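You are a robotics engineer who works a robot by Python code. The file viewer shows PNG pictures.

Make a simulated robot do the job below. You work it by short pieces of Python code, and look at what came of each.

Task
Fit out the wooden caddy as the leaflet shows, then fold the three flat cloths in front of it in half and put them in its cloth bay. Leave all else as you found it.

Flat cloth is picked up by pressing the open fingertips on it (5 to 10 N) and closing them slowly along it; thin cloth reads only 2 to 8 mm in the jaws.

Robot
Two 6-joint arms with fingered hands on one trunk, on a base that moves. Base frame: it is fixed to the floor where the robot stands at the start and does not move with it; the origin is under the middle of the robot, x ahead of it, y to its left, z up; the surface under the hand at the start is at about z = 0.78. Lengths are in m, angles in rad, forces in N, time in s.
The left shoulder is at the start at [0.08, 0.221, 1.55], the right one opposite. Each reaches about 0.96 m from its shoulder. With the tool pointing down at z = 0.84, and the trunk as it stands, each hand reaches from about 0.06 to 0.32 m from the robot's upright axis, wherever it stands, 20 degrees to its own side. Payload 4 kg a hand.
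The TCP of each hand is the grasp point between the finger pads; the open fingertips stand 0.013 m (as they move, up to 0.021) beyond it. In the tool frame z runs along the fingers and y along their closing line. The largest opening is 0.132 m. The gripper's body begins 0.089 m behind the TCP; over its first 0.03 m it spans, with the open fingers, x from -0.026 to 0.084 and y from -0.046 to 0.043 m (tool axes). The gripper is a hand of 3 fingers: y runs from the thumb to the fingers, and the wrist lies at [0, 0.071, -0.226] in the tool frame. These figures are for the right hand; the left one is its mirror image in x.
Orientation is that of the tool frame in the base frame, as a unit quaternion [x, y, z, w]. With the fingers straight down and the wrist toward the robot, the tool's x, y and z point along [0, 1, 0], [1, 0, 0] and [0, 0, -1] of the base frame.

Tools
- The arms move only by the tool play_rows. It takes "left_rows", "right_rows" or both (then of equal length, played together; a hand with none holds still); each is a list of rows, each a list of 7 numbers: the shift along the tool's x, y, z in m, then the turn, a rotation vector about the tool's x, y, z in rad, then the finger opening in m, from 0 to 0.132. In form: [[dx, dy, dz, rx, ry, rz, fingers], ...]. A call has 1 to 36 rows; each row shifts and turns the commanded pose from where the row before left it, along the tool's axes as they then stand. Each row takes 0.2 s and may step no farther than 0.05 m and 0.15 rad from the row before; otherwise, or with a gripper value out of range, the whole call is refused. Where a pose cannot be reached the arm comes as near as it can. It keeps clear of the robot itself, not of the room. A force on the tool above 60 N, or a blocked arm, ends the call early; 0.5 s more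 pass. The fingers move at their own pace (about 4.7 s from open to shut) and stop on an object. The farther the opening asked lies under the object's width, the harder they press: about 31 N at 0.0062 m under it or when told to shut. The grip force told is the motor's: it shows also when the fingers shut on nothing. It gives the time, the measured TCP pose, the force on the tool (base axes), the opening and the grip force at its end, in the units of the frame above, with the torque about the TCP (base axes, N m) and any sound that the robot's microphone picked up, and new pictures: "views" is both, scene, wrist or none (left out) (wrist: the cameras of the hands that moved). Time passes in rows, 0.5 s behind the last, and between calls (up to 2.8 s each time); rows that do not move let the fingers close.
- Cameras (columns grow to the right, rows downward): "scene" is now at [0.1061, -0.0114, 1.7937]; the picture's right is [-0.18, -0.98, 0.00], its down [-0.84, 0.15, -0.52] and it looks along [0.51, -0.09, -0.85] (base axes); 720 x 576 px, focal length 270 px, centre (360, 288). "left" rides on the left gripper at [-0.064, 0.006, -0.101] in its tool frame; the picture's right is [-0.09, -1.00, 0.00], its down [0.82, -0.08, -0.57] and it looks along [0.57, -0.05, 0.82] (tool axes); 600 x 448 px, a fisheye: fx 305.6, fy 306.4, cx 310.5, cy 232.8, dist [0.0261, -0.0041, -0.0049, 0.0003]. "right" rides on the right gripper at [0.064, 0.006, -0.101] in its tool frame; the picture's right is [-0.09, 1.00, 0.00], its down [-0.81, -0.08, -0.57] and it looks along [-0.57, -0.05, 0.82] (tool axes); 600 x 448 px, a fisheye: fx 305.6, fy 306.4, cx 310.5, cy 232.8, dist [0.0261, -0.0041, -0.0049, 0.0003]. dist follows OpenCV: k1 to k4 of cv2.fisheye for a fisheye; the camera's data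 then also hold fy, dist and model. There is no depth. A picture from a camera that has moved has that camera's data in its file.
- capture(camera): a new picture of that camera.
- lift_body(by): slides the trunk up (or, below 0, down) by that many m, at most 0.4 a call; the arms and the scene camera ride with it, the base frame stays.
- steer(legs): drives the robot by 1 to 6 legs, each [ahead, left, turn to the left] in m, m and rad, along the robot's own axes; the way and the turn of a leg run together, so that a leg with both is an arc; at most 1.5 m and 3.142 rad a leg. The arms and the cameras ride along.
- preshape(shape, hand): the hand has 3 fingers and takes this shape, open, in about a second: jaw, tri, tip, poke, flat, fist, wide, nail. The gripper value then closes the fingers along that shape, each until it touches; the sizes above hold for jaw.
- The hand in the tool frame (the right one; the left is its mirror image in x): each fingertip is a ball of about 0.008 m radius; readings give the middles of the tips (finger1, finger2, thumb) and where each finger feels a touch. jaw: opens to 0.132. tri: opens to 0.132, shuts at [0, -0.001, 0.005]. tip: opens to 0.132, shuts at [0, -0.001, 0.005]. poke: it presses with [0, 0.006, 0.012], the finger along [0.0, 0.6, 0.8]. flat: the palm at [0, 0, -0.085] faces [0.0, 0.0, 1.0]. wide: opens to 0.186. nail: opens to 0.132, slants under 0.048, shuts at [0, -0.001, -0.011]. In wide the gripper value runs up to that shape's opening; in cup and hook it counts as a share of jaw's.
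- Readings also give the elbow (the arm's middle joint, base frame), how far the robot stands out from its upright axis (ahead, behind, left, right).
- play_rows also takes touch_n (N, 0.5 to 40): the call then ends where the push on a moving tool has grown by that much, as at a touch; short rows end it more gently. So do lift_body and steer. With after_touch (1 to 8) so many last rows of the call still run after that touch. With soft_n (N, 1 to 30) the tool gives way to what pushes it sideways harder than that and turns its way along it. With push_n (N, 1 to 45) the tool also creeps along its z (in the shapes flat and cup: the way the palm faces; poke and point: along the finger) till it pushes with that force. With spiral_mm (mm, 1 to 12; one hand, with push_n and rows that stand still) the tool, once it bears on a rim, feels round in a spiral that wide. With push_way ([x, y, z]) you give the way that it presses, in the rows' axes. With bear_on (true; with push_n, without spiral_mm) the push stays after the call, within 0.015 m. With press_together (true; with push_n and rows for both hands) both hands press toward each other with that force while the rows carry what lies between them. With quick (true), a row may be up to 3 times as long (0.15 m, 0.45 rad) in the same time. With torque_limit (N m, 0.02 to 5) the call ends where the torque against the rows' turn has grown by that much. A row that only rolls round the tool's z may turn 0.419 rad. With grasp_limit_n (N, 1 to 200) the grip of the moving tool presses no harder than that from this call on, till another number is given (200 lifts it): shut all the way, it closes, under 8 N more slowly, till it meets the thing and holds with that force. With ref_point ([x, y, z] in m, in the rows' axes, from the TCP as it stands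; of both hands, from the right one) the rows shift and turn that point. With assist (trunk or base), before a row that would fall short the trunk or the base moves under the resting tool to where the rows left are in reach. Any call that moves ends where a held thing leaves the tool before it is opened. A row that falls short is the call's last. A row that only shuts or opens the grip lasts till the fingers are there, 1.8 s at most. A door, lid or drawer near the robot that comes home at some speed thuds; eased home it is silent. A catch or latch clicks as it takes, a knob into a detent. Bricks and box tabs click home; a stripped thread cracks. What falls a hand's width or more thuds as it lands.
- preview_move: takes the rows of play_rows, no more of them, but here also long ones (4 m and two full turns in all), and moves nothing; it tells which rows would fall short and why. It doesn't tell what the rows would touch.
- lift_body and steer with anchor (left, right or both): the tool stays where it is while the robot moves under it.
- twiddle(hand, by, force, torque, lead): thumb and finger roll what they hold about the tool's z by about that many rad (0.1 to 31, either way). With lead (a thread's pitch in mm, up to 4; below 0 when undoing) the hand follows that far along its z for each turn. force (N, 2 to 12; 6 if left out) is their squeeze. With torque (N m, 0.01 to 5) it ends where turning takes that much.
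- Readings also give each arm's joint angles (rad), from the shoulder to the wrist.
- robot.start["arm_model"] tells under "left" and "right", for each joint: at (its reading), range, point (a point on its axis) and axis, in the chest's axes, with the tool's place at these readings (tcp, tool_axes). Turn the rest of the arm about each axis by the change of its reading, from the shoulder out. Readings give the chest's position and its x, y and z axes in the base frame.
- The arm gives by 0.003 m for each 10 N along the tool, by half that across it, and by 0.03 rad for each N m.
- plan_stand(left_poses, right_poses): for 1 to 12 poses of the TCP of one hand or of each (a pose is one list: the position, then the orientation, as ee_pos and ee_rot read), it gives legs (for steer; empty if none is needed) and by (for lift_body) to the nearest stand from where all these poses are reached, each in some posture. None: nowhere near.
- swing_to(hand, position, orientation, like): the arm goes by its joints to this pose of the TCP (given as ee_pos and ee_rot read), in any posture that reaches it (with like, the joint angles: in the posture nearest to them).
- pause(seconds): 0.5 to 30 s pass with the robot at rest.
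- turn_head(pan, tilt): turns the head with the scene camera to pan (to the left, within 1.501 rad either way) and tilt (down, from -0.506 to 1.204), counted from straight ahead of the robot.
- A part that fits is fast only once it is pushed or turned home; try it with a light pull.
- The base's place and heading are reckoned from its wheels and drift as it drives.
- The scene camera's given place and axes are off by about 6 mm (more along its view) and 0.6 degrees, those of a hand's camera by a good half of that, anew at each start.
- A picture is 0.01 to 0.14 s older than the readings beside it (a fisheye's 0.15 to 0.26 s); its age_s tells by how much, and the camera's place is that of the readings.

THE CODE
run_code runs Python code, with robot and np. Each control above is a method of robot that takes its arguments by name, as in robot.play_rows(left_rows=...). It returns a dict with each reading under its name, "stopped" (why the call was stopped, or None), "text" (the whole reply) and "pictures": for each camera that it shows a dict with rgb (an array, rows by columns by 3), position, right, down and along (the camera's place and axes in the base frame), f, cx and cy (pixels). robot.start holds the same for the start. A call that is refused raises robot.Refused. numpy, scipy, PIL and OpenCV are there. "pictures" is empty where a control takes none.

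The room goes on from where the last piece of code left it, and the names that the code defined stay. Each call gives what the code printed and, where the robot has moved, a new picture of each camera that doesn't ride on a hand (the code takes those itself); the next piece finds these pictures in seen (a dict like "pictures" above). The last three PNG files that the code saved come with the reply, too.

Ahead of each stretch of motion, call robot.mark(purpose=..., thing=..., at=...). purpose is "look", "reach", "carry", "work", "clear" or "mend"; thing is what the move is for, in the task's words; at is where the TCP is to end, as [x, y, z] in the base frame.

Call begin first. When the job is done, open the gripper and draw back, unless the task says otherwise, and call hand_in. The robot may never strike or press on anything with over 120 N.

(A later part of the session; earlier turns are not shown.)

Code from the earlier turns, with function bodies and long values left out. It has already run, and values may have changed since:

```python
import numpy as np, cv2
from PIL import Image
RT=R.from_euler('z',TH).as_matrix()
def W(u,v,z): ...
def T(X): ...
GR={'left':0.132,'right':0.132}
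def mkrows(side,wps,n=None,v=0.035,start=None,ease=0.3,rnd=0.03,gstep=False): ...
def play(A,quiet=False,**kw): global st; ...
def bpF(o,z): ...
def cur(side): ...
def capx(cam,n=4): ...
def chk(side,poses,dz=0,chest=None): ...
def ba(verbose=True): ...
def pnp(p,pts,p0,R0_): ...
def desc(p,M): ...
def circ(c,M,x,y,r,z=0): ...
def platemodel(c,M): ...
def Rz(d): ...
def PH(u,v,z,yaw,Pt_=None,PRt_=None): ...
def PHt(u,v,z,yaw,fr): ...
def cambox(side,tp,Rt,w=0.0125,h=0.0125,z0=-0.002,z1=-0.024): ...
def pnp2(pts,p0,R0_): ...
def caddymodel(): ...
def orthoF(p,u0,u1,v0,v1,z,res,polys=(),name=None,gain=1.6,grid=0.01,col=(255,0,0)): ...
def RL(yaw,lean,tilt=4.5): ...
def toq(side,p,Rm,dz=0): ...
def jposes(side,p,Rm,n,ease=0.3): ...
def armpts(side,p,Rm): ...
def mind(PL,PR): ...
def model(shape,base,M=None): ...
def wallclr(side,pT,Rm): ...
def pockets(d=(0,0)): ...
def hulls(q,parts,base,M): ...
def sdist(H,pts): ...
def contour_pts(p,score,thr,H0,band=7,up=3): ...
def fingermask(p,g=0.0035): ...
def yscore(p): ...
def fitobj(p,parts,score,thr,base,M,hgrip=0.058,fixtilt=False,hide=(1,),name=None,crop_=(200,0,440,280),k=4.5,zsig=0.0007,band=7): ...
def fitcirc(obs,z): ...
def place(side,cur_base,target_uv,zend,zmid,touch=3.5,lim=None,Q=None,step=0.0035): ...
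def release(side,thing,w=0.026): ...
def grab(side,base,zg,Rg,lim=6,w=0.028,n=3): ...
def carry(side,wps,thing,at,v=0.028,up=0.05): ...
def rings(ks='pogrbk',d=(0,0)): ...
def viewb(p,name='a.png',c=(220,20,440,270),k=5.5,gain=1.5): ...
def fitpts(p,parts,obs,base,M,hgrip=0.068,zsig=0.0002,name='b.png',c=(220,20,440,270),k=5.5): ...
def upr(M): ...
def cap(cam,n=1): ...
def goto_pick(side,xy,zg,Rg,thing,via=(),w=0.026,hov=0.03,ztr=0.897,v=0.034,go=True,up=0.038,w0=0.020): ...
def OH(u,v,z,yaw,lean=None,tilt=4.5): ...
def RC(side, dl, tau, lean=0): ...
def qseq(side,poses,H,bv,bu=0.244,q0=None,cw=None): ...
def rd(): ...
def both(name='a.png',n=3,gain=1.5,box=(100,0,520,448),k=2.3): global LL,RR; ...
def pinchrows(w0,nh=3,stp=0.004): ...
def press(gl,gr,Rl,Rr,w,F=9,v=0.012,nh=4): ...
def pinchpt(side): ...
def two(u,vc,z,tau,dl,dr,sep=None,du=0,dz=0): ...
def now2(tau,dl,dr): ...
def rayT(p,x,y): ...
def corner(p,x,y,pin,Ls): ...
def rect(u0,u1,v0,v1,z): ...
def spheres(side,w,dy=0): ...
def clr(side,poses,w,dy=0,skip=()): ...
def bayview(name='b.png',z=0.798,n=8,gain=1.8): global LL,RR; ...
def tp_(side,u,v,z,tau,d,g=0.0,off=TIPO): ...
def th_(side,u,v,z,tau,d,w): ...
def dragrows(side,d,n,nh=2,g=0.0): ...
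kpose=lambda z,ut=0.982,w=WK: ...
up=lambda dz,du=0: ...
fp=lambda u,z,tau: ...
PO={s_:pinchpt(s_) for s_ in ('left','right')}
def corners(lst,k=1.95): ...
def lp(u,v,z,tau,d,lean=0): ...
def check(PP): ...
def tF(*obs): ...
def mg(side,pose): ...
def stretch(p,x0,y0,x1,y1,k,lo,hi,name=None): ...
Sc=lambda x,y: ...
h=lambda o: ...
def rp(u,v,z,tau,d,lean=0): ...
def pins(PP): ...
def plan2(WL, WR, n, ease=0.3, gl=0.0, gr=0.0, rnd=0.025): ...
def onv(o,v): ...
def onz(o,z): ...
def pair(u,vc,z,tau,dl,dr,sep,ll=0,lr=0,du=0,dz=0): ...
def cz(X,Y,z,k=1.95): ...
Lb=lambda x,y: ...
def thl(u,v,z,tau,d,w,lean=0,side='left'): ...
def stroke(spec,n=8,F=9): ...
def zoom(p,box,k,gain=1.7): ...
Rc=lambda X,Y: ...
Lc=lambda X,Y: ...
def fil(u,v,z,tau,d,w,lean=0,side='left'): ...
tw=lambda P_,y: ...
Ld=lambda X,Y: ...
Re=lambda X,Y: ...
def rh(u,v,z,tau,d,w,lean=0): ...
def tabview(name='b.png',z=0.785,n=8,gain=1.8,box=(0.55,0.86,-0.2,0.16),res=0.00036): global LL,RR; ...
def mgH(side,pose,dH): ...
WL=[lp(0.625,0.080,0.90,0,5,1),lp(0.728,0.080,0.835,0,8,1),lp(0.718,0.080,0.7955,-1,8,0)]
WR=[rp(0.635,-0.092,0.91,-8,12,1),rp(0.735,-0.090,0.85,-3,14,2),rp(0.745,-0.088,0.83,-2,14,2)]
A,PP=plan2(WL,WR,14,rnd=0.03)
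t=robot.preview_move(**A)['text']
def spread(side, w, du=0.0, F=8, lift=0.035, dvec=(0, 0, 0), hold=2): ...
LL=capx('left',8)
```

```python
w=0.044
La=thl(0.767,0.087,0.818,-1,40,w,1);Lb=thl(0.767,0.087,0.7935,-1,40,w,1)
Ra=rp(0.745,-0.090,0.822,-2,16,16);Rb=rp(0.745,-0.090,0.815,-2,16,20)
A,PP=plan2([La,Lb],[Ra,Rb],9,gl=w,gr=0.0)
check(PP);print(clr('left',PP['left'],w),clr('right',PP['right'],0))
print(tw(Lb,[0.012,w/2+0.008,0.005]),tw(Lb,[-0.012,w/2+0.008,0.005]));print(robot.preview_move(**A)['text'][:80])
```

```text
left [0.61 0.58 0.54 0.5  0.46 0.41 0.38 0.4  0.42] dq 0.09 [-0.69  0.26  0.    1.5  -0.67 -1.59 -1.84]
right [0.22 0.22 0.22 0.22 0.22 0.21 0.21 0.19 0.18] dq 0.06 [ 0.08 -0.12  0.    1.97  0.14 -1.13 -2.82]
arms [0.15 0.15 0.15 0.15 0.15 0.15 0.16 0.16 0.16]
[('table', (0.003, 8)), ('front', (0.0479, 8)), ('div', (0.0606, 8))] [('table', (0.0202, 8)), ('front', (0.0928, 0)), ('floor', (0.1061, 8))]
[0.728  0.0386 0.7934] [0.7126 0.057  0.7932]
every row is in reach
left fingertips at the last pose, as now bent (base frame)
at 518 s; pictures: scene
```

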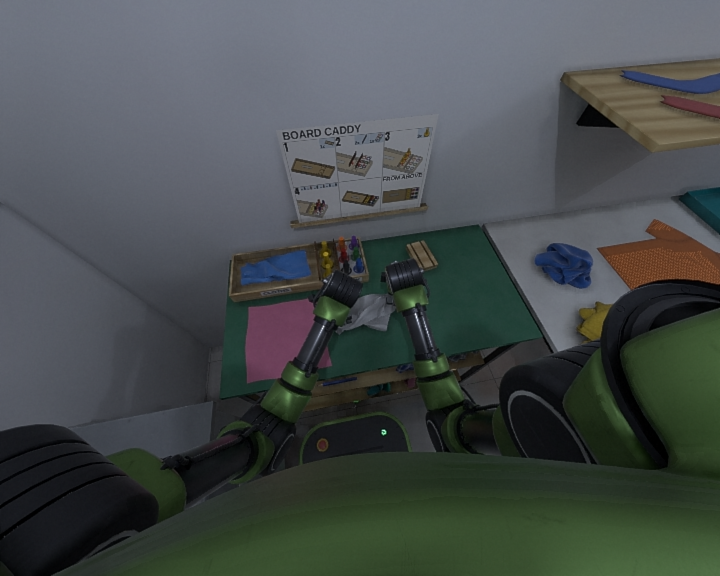

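```python
Ra=rp(0.745,-0.082,0.822,-2,16,18);Rb=rp(0.745,-0.078,0.815,-2,16,22)
A,PP=plan2([La,Lb],[Ra,Rb],9,gl=w,gr=0.0)
check(PP)
robot.mark(purpose='mend',thing='white cloth',at=[float(x) for x in Lb[0]])
play(A,quiet=True)
play({'left_rows':[[0,0,0,0,0,0,w]]*3},quiet=True,push_n=8);rd()
LL=capx('left',8)
Image.fromarray(zoom(LL,(130,50,500,370),4,1.7)).save('d.png')
```

```text
left [0.61 0.58 0.54 0.5  0.46 0.41 0.38 0.4  0.42] dq 0.09 [-0.69  0.26  0.    1.5  -0.67 -1.59 -1.84]
right [0.22 0.22 0.23 0.23 0.23 0.23 0.22 0.21 0.21] dq 0.05 [ 0.07 -0.12  0.    1.97  0.16 -1.11 -2.8 ]
arms [0.15 0.15 0.15 0.15 0.15 0.15 0.16 0.16 0.16]
left [0.7434 0.0675 0.7967] F [-0.9, -0.9, 5.4] w 0.0442 gf 0.1 touch None tips [[-0.0118, 0.03, 0.0059], [0.0121, 0.029, 0.006], [0.0002, -0.0309, 0.0042]]
right [ 0.7376 -0.0768  0.8182] F [0.2, -0.7, 1.3] w 0.009 gf 30.9 touch None tips [[0.0131, 0.0, 0.0002], [-0.0119, -0.0029, 0.0028], [0.0003, -0.0119, -0.0001]]
stopped None 521.6
at 522 s; pictures: scene, d.png
```

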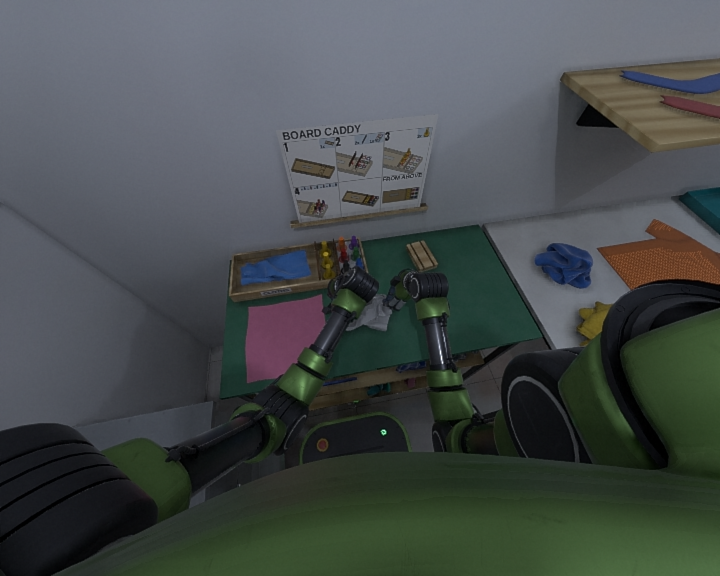

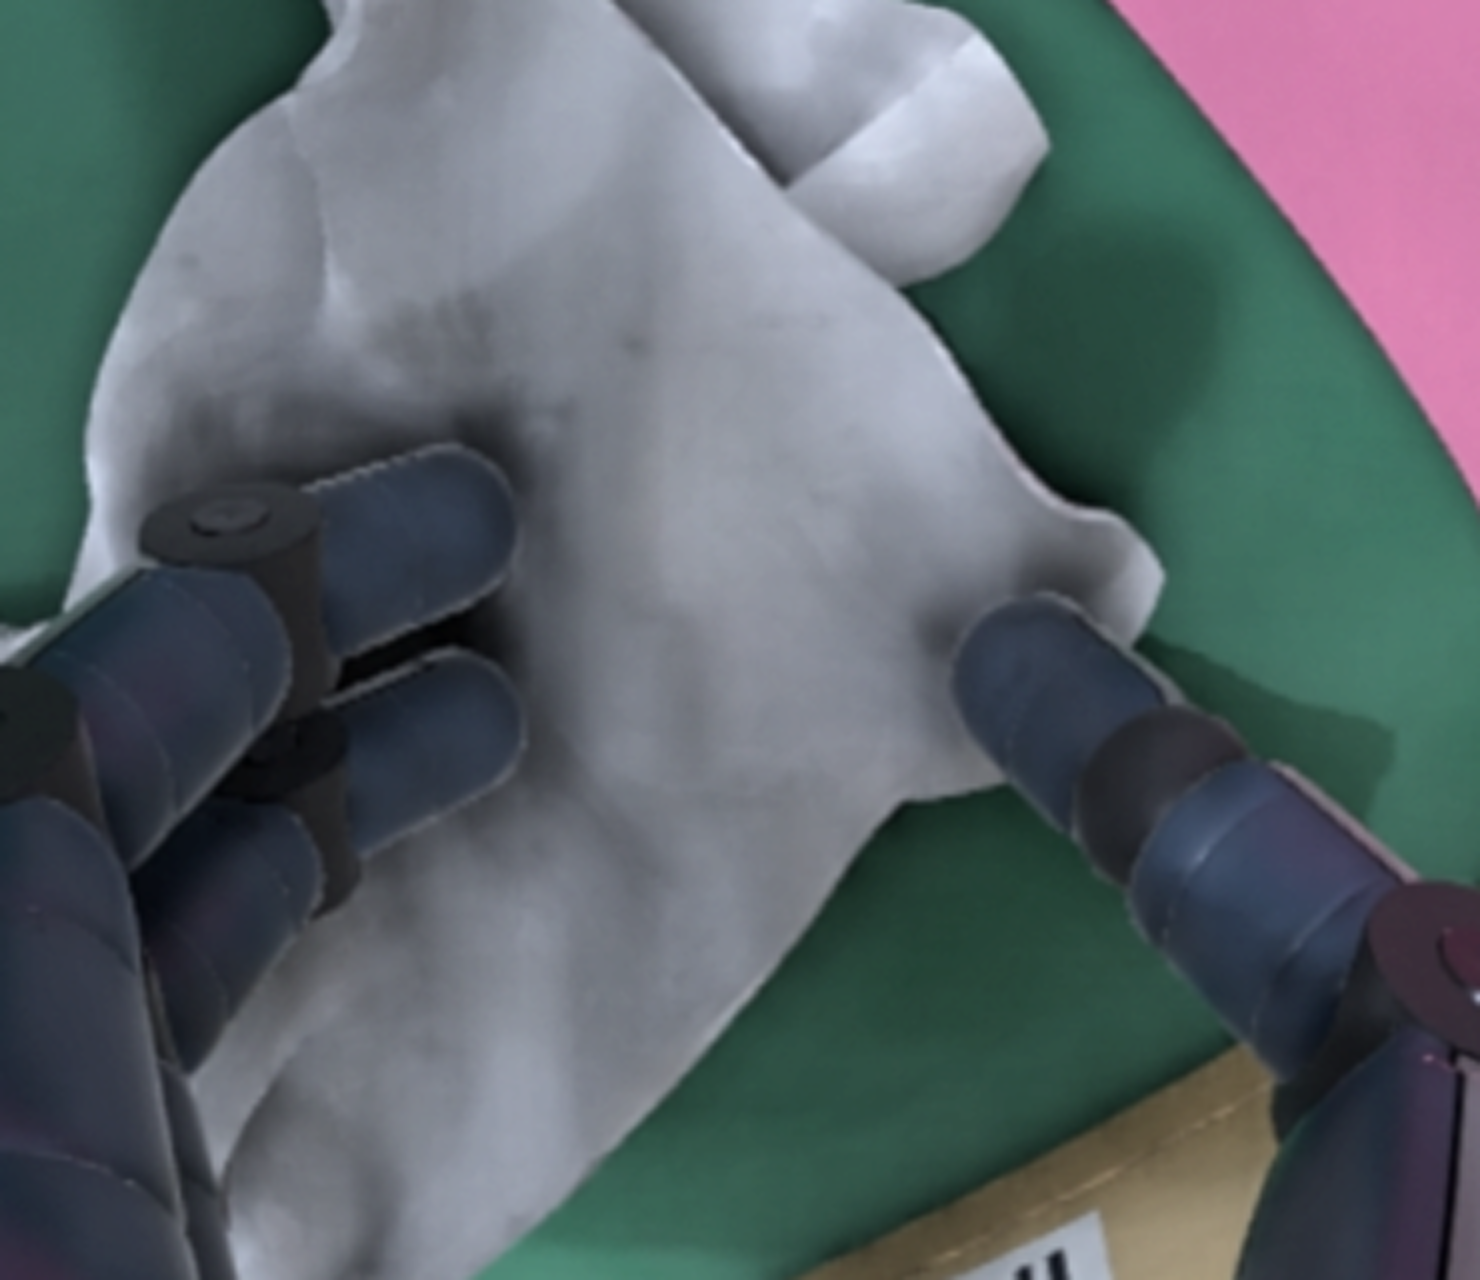

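```python
play({'left_rows':[[0,0,0,0,0,0,0.0]]*3},quiet=True);rd()
LL=capx('left',8)
Image.fromarray(zoom(LL,(130,50,500,370),4,1.7)).save('d.png')
```

```text
left [0.7434 0.0667 0.7969] F [-1.2, -2.3, 5.9] w 0.0035 gf 31.0 touch None tips [[-0.0121, 0.0119, 0.0056], [0.0128, 0.0169, 0.0035], [-0.0002, 0.0003, 0.0008]]
right [ 0.7377 -0.077   0.8182] F [0.3, -0.7, 1.2] w 0.009 gf 30.7 touch None tips [[0.0131, 0.0, 0.0002], [-0.0119, -0.0029, 0.0028], [0.0003, -0.0119, -0.0001]]
stopped None 524.6
at 525 s; pictures: scene, d.png
```

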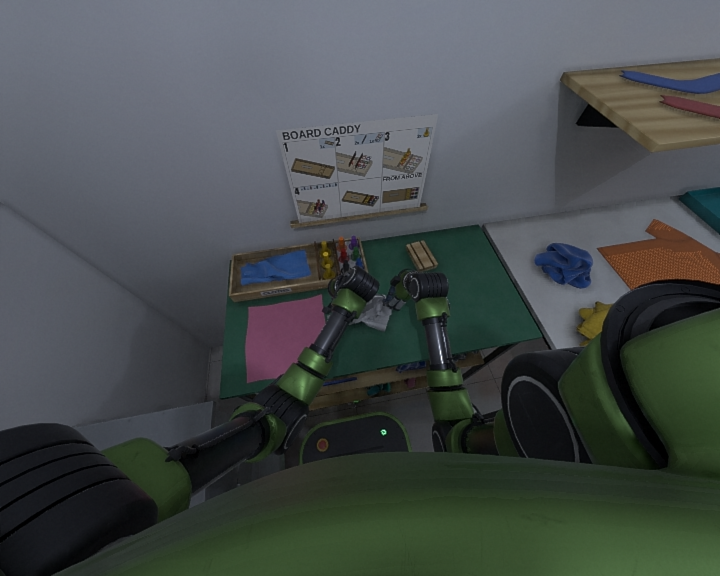

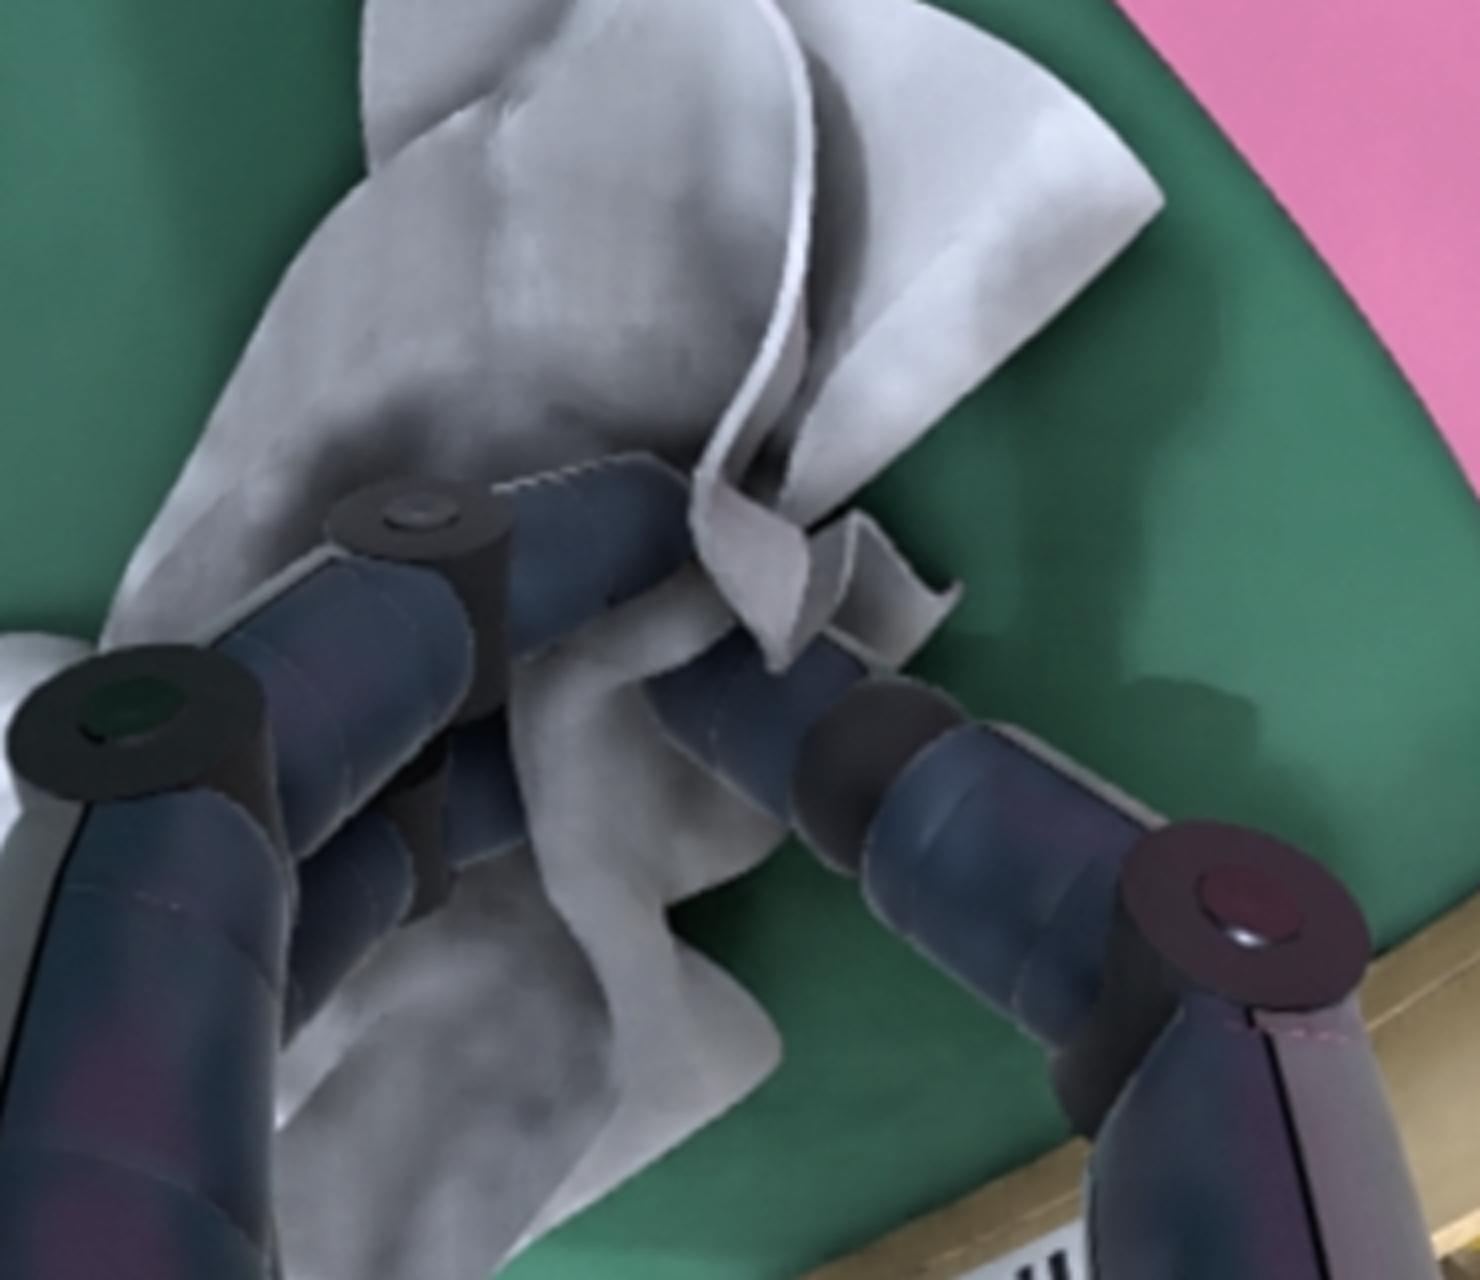

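```python
PO['left']=np.array([0,0.007,0.003])
print(T(cur('left')[0]+cur('left')[1]@PO['left']),T(cur('right')[0]+cur('right')[1]@PO['right']))
WL=[lp(0.735,0.063,0.83,0,34,4),lp(0.715,0.066,0.92,1,24,8),lp(0.69,0.068,0.985,2,18,8)]
WR=[rp(0.74,-0.080,0.84,-3,16,19),rp(0.715,-0.082,0.92,-6,15,12),rp(0.69,-0.083,0.985,-9,14,8)]
A,PP=plan2(WL,WR,12,rnd=0.04)
check(PP);print(pins(PP)[2].round(3));t=robot.preview_move(**A)['text'];print(t[:60])
if t.startswith('every'):
    robot.mark(purpose='mend',thing='white cloth',at=[float(x) for x in WL[-1][0]])
    play(A,quiet=True);rd()
    both('a.png',n=6,box=(60,0,560,448),k=1.95,gain=1.7)
    sc_=capx('scene',12)
    Image.fromarray(zoom(sc_,(290,250,450,390),7,1.7)).save('e.png')
```

```text
[0.73803128 0.06219048 0.79400938] [ 0.74466348 -0.07781356  0.81521637]
left [0.42 0.43 0.43 0.43 0.41 0.39 0.37 0.34 0.3  0.27 0.24 0.23] dq 0.08 [-0.7   0.21  0.    2.16 -0.54 -1.78 -2.36]
right [0.21 0.22 0.23 0.23 0.23 0.23 0.22 0.21 0.2  0.18 0.13 0.1 ] dq 0.09 [-0.07  0.1   0.    2.36 -0.1  -1.9  -2.83]
arms [0.16 0.16 0.16 0.16 0.16 0.16 0.16 0.16 0.16 0.16 0.16 0.16]
[0.142 0.142 0.143 0.144 0.145 0.146 0.147 0.149 0.149 0.15  0.151 0.151]
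every row is in reach
left fingertips at the last pose, as n
left [0.6957 0.0708 0.9851] F [0.7, -1.1, 0.8] w 0.0033 gf 30.9 touch None tips [[-0.0121, 0.0119, 0.0056], [0.012, 0.0161, 0.0032], [-0.0002, 0.0003, 0.0008]]
right [ 0.6847 -0.0818  0.9889] F [0.7, -0.1, 0.3] w 0.009 gf 31.3 touch None tips [[0.0131, 0.0, 0.0002], [-0.0119, -0.0029, 0.0028], [0.0003, -0.0119, -0.0001]]
stopped None 527.7
at 528 s; pictures: scene, a.png, e.png
```

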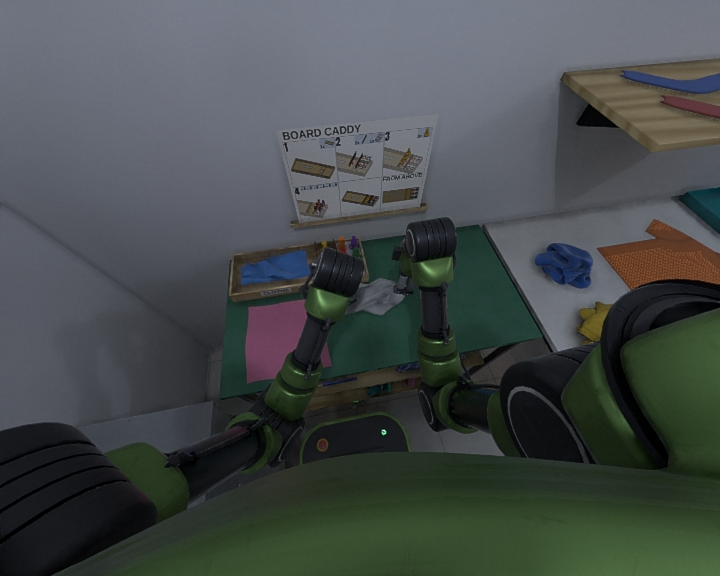

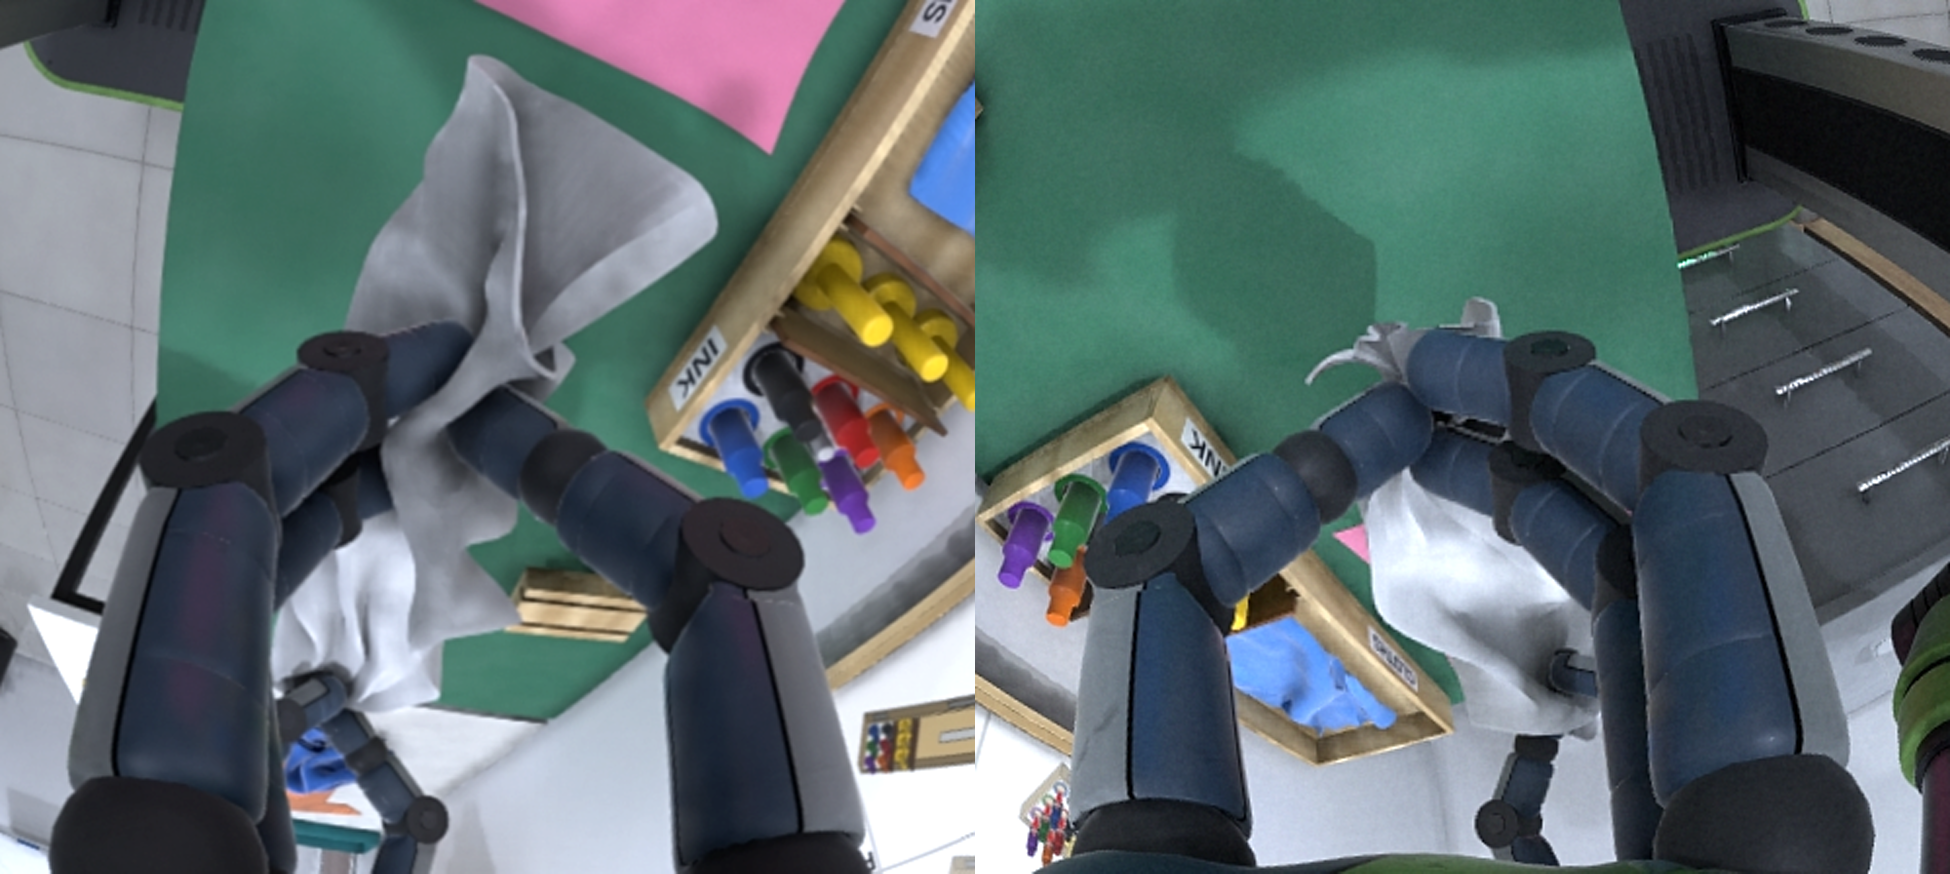

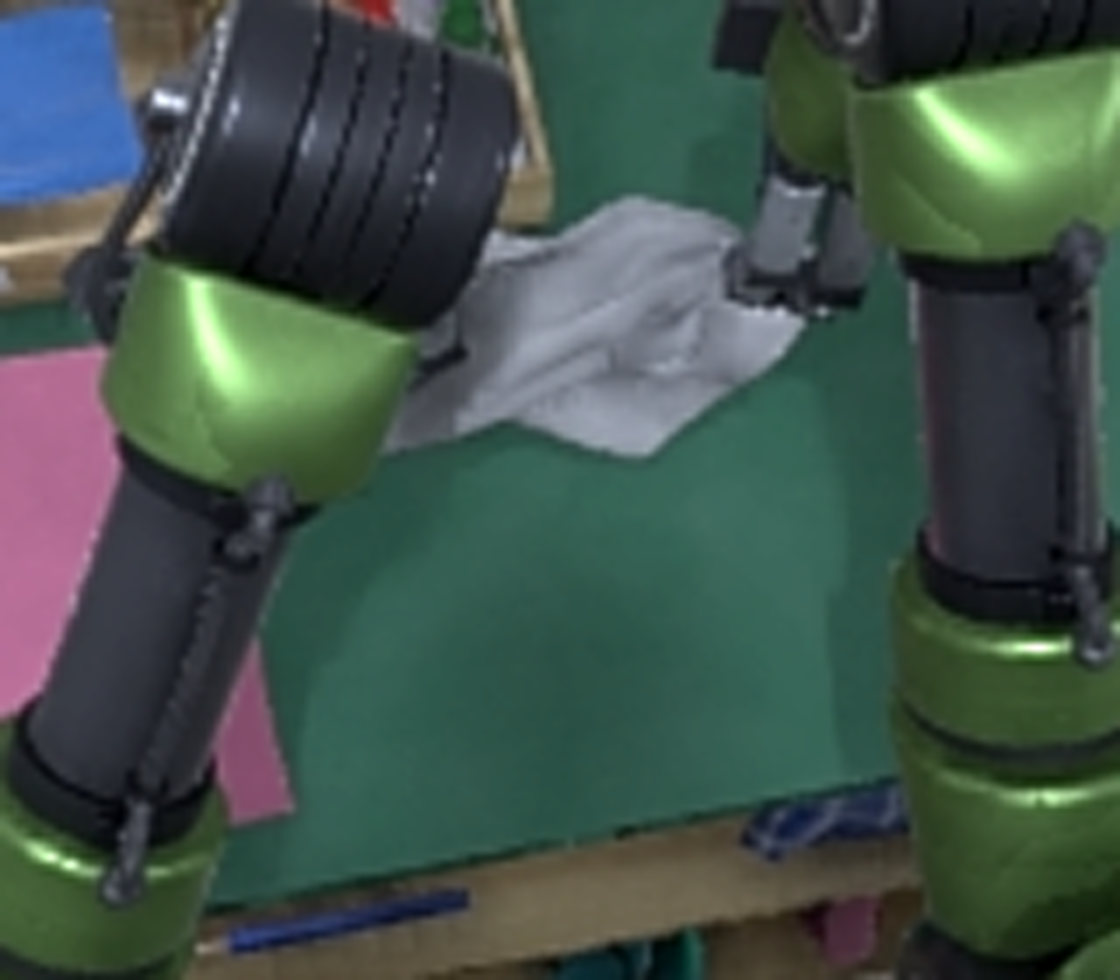

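```python
LL=capx('left',12);RR=capx('right',12)
Image.fromarray(zoom(LL,(220,15,450,260),5.5,1.9)).save('d.png')
Image.fromarray(zoom(RR,(210,130,420,400),5,1.9)).save('e.png')
Ss=lambda X,Y:(sc_,290+X/7,250+Y/7)
for nm,XY in (('bottom',(650,455)),('left',(400,445)),('right',(800,320))):
    print(nm,[bpF(Ss(*XY),z).round(3).tolist() for z in (0.80,0.85,0.90,0.95)])
```

```text
bottom [[0.705, -0.052, 0.8], [0.682, -0.043, 0.85], [0.66, -0.035, 0.9], [0.637, -0.026, 0.95]]
left [[0.73, 0.062, 0.8], [0.705, 0.063, 0.85], [0.681, 0.065, 0.9], [0.657, 0.066, 0.95]]
right [[0.763, -0.139, 0.8], [0.737, -0.125, 0.85], [0.711, -0.111, 0.9], [0.684, -0.097, 0.95]]
at 528 s; pictures: d.png, e.png
```

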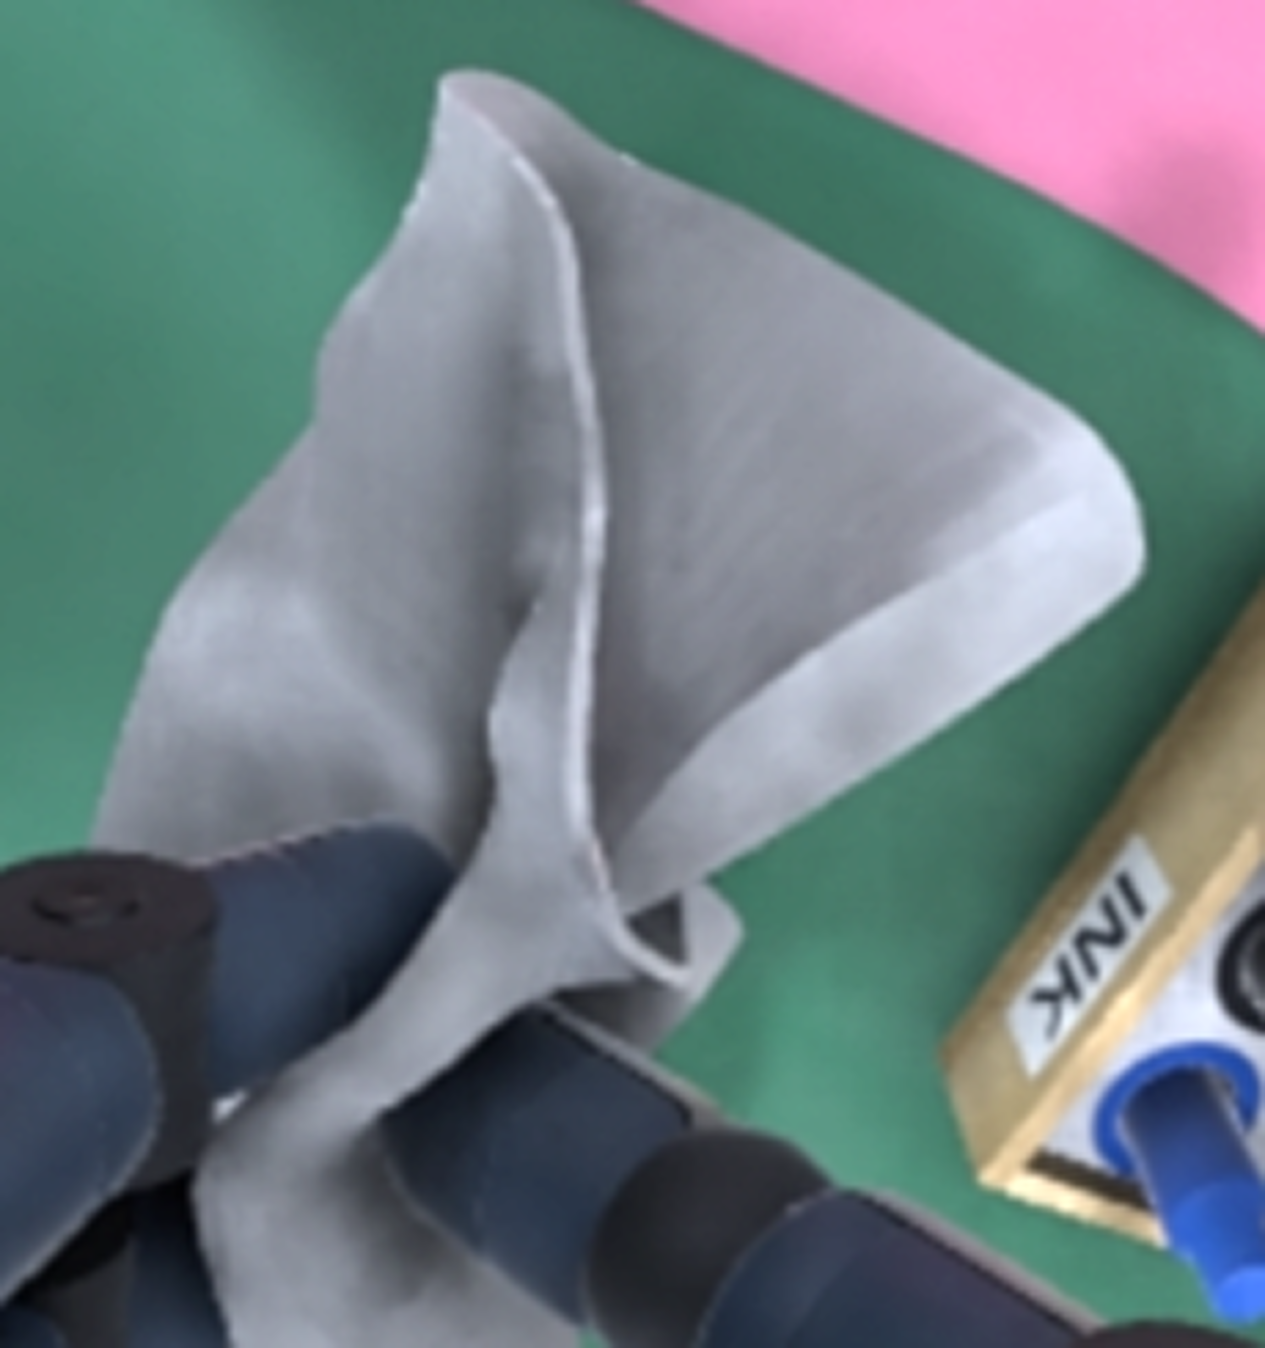

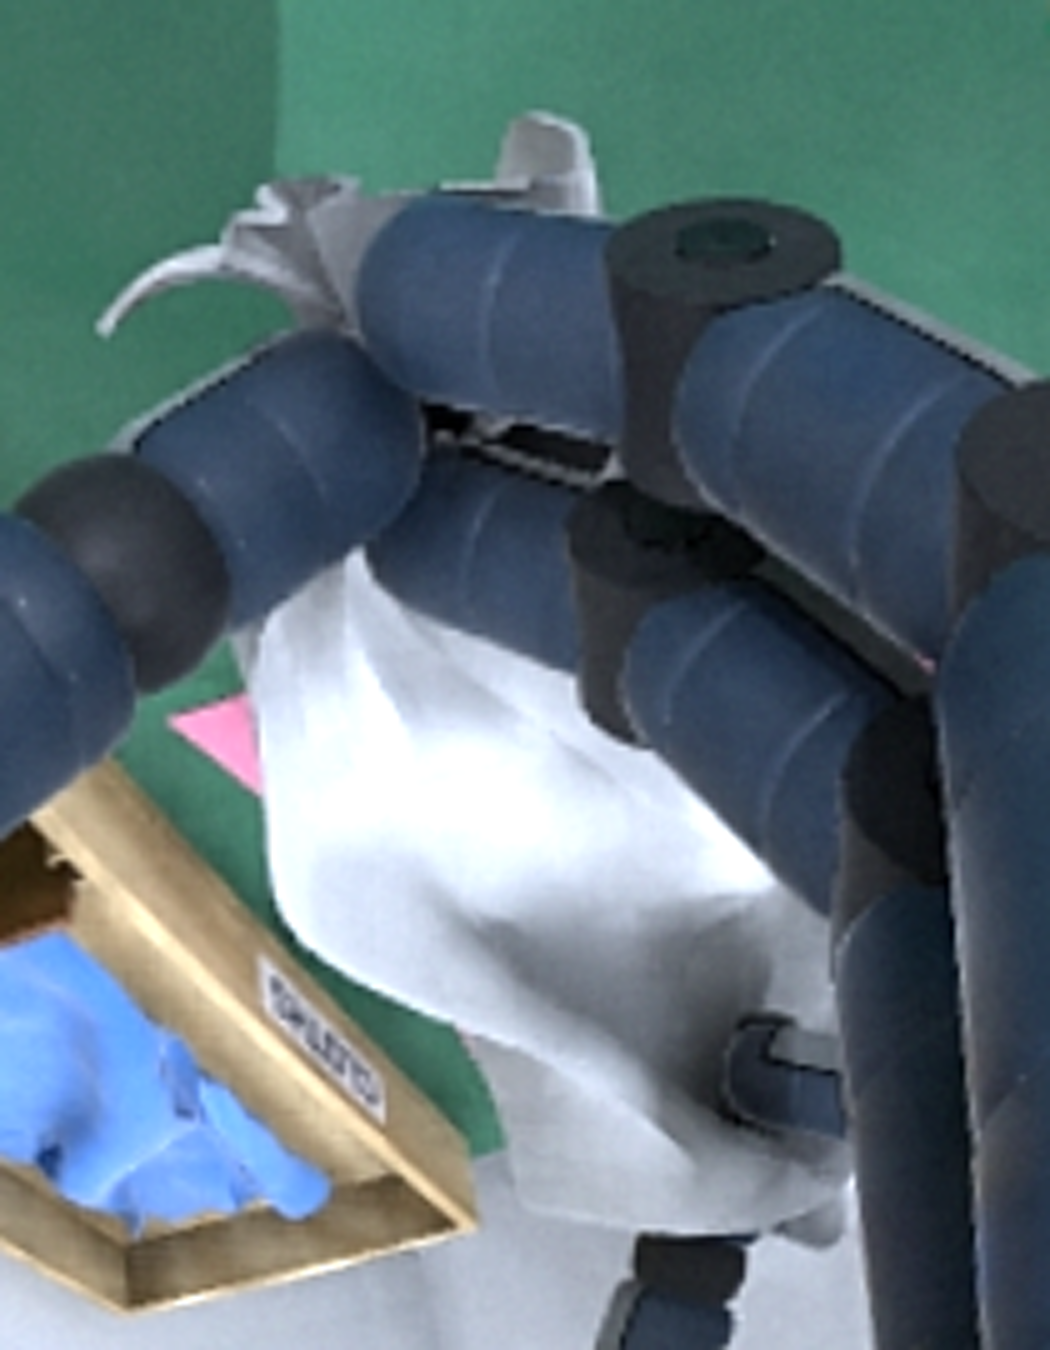

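```python
for u in (0.74,0.77):
  for tau in (-5,5,15):
    print(u,tau,[mg('right',rp(u,-0.085,1.065,tau,d,l)) for d,l in ((14,8),(22,8),(22,0),(30,0))],mg('left',lp(u,0.066,1.05,tau+10,18,8)))
for ln in (30,45,60):
    print(ln,[mg('left',lp(0.76,v,z,t_,d,ln)) for v,z in ((0.12,0.93),(-0.03,0.88)) for t_,d in ((0,0),(10,10),(20,10))])
```

```text
0.74 -5 [-0.04, -0.05, -0.07, -0.09] 0.18
0.74 5 [0.13, 0.12, 0.08, 0.05] 0.33
0.74 15 [0.04, 0.04, 0.08, 0.1] 0.32
0.77 -5 [0.01, -0.0, -0.03, -0.05] 0.22
0.77 5 [0.15, 0.16, 0.12, 0.09] 0.38
0.77 15 [0.13, 0.13, 0.17, 0.19] 0.39
30 [0.32, 0.44, 0.41, 0.62, 0.75, 0.73]
45 [0.28, 0.39, 0.25, 0.57, 0.75, 0.76]
60 [0.18, 0.15, -0.17, 0.4, 0.67, 0.43]
at 528 s; pictures: none, as the robot has not moved
```

```python
WL=[lp(0.765,0.067,1.055,13,18,8)];WR=[rp(0.765,-0.083,1.065,11,20,5)]
A,PP=plan2(WL,WR,7);check(PP)
w=0.06
Lv=(W(0.765,0.11,0.96),RC('left',6,10,42),w)
r2,P2_=mkrows('left',[Lv],10,start=PP['left'][-1])
z6=[0,0,0,0,0,0]
A={'left_rows':A['left_rows']+[z6+[w]]+[r_[:6]+[w] for r_ in r2],'right_rows':A['right_rows']+[z6+[0.0]]*11}
t=robot.preview_move(**A)['text'];print(t[:60],mind(P2_,[PP['right'][-1]]*10))
if t.startswith('every'):
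    robot.mark(purpose='mend',thing='white cloth',at=[float(x) for x in Lv[0]])
    play(A,quiet=True);rd()
    both('a.png',n=6,box=(60,0,560,448),k=1.95,gain=1.7)
    sc_=capx('scene',12)
    Image.fromarray(zoom(sc_,(300,220,470,360),7,1.7)).save('e.png')
```

```text
left [0.24 0.25 0.26 0.28 0.3  0.32 0.33] dq 0.03 [-0.65  0.36  0.    2.12 -0.6  -1.68 -2.44]
right [0.11 0.13 0.15 0.17 0.17 0.16 0.16] dq 0.03 [-0.13  0.23  0.    2.4  -0.27 -1.76 -2.78]
arms [0.16 0.16 0.16 0.16 0.16 0.16 0.15]
every row is in reach
left fingertips at the last pose, as n [0.16 0.17 0.18 0.19 0.2  0.21 0.22 0.24 0.25 0.25]
left [0.7651 0.1108 0.9606] F [0.2, -0.2, 2.9] w 0.0603 gf 0.1 touch None tips [[-0.0125, 0.0385, 0.0048], [0.0114, 0.0382, 0.0043], [-0.0005, -0.0388, 0.0039]]
right [ 0.7578 -0.0805  1.0668] F [-0.6, -0.5, 1.0] w 0.0088 gf 31.1 touch None tips [[0.0131, 0.0, 0.0002], [-0.0119, -0.0029, 0.0028], [0.0003, -0.0119, -0.0001]]
stopped None 532.8
at 535 s; pictures: scene, a.png, e.png
```

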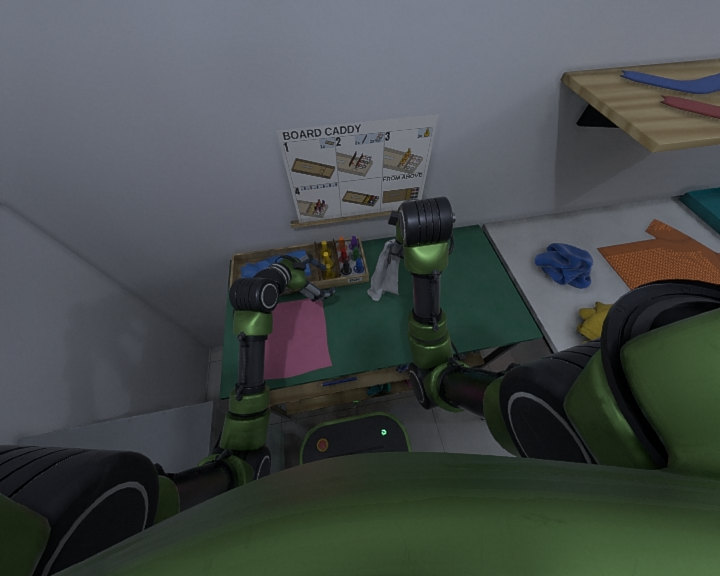

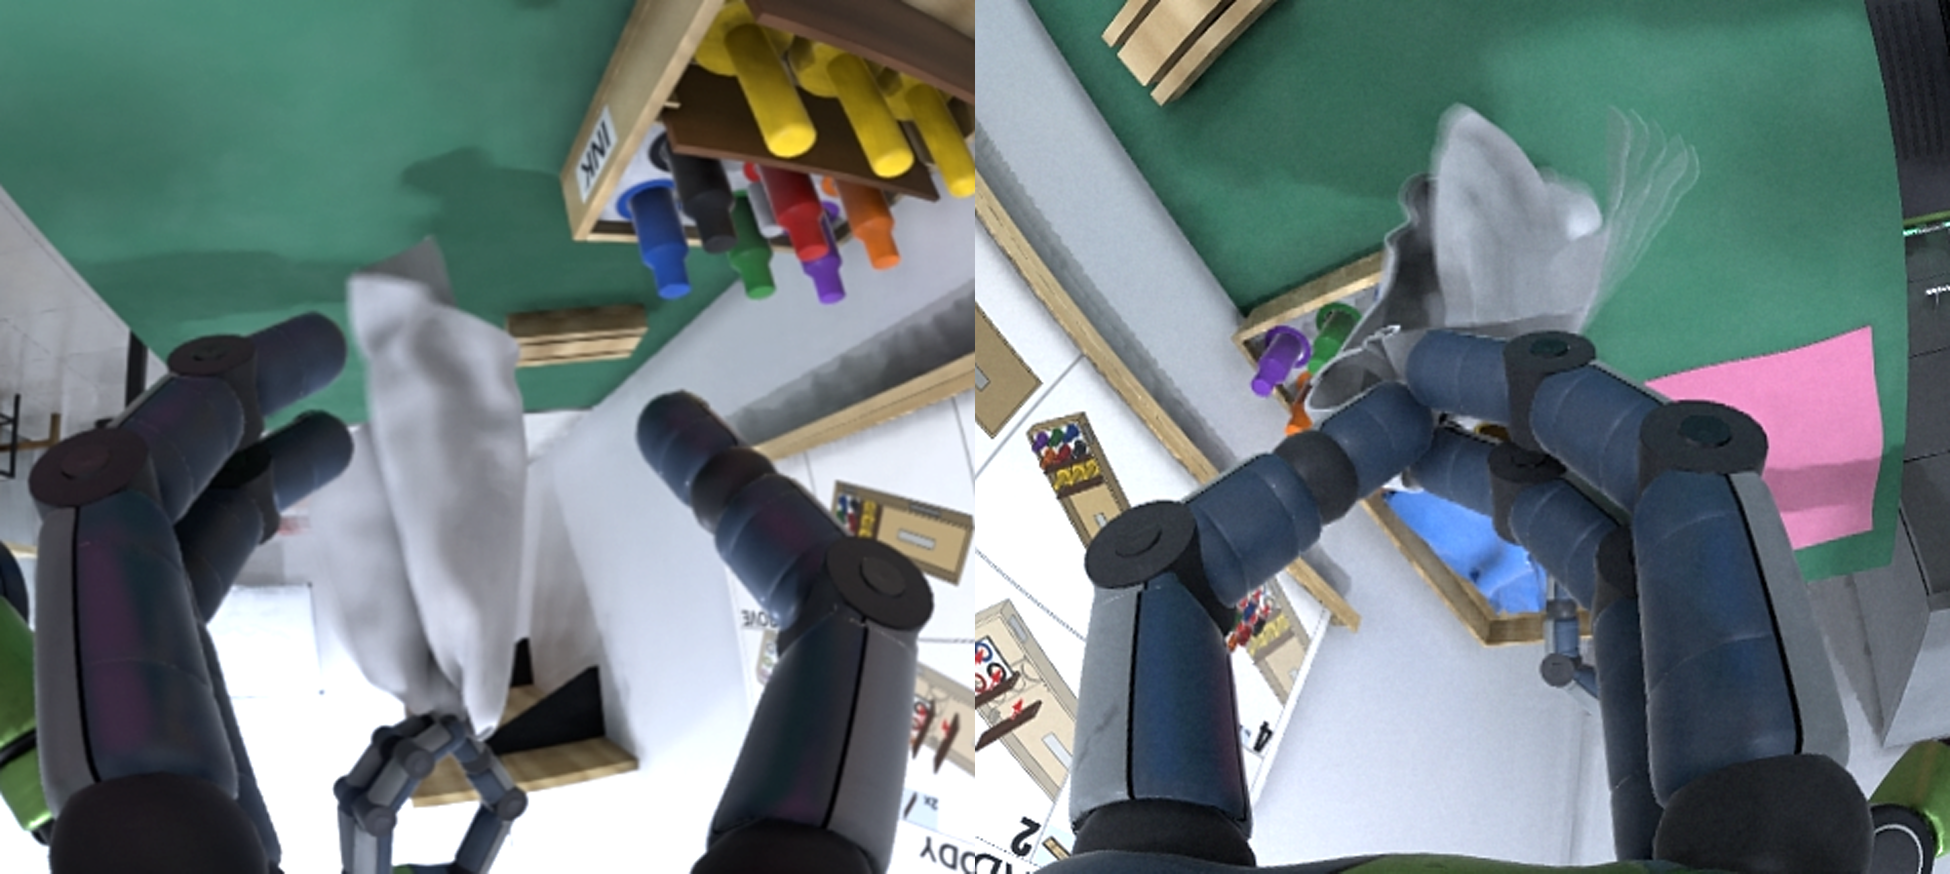

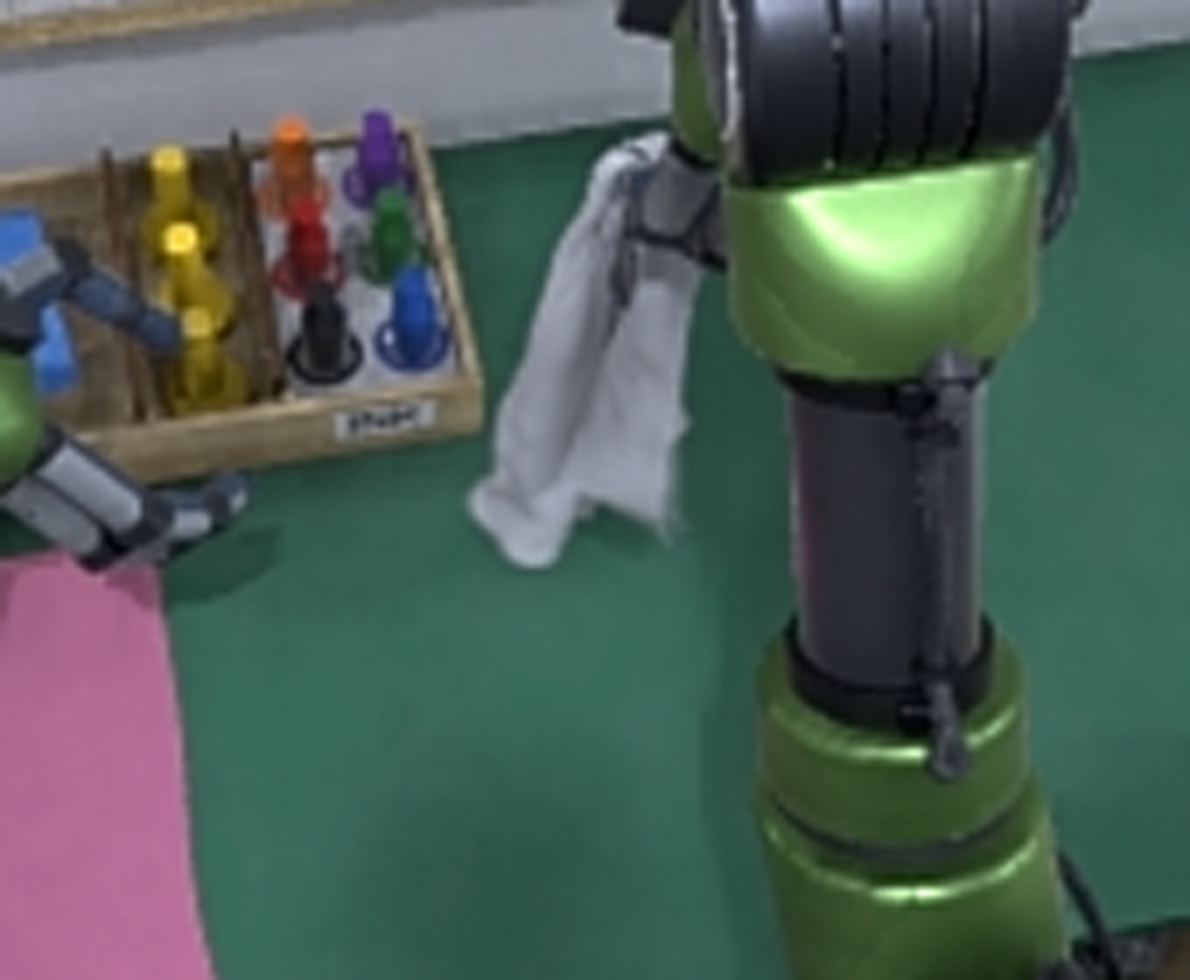

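```python
LL=capx('left',6);RR=capx('right',6);sc_=capx('scene',12)
Image.fromarray(zoom(LL,(190,100,400,400),4.6,1.7)).save('d.png')
Image.fromarray(zoom(RR,(200,30,460,280),5,1.9)).save('b.png')
Image.fromarray(zoom(sc_,(350,230,420,315),14,1.9)).save('e.png')
```

```text
at 535 s; pictures: d.png, b.png, e.png
```

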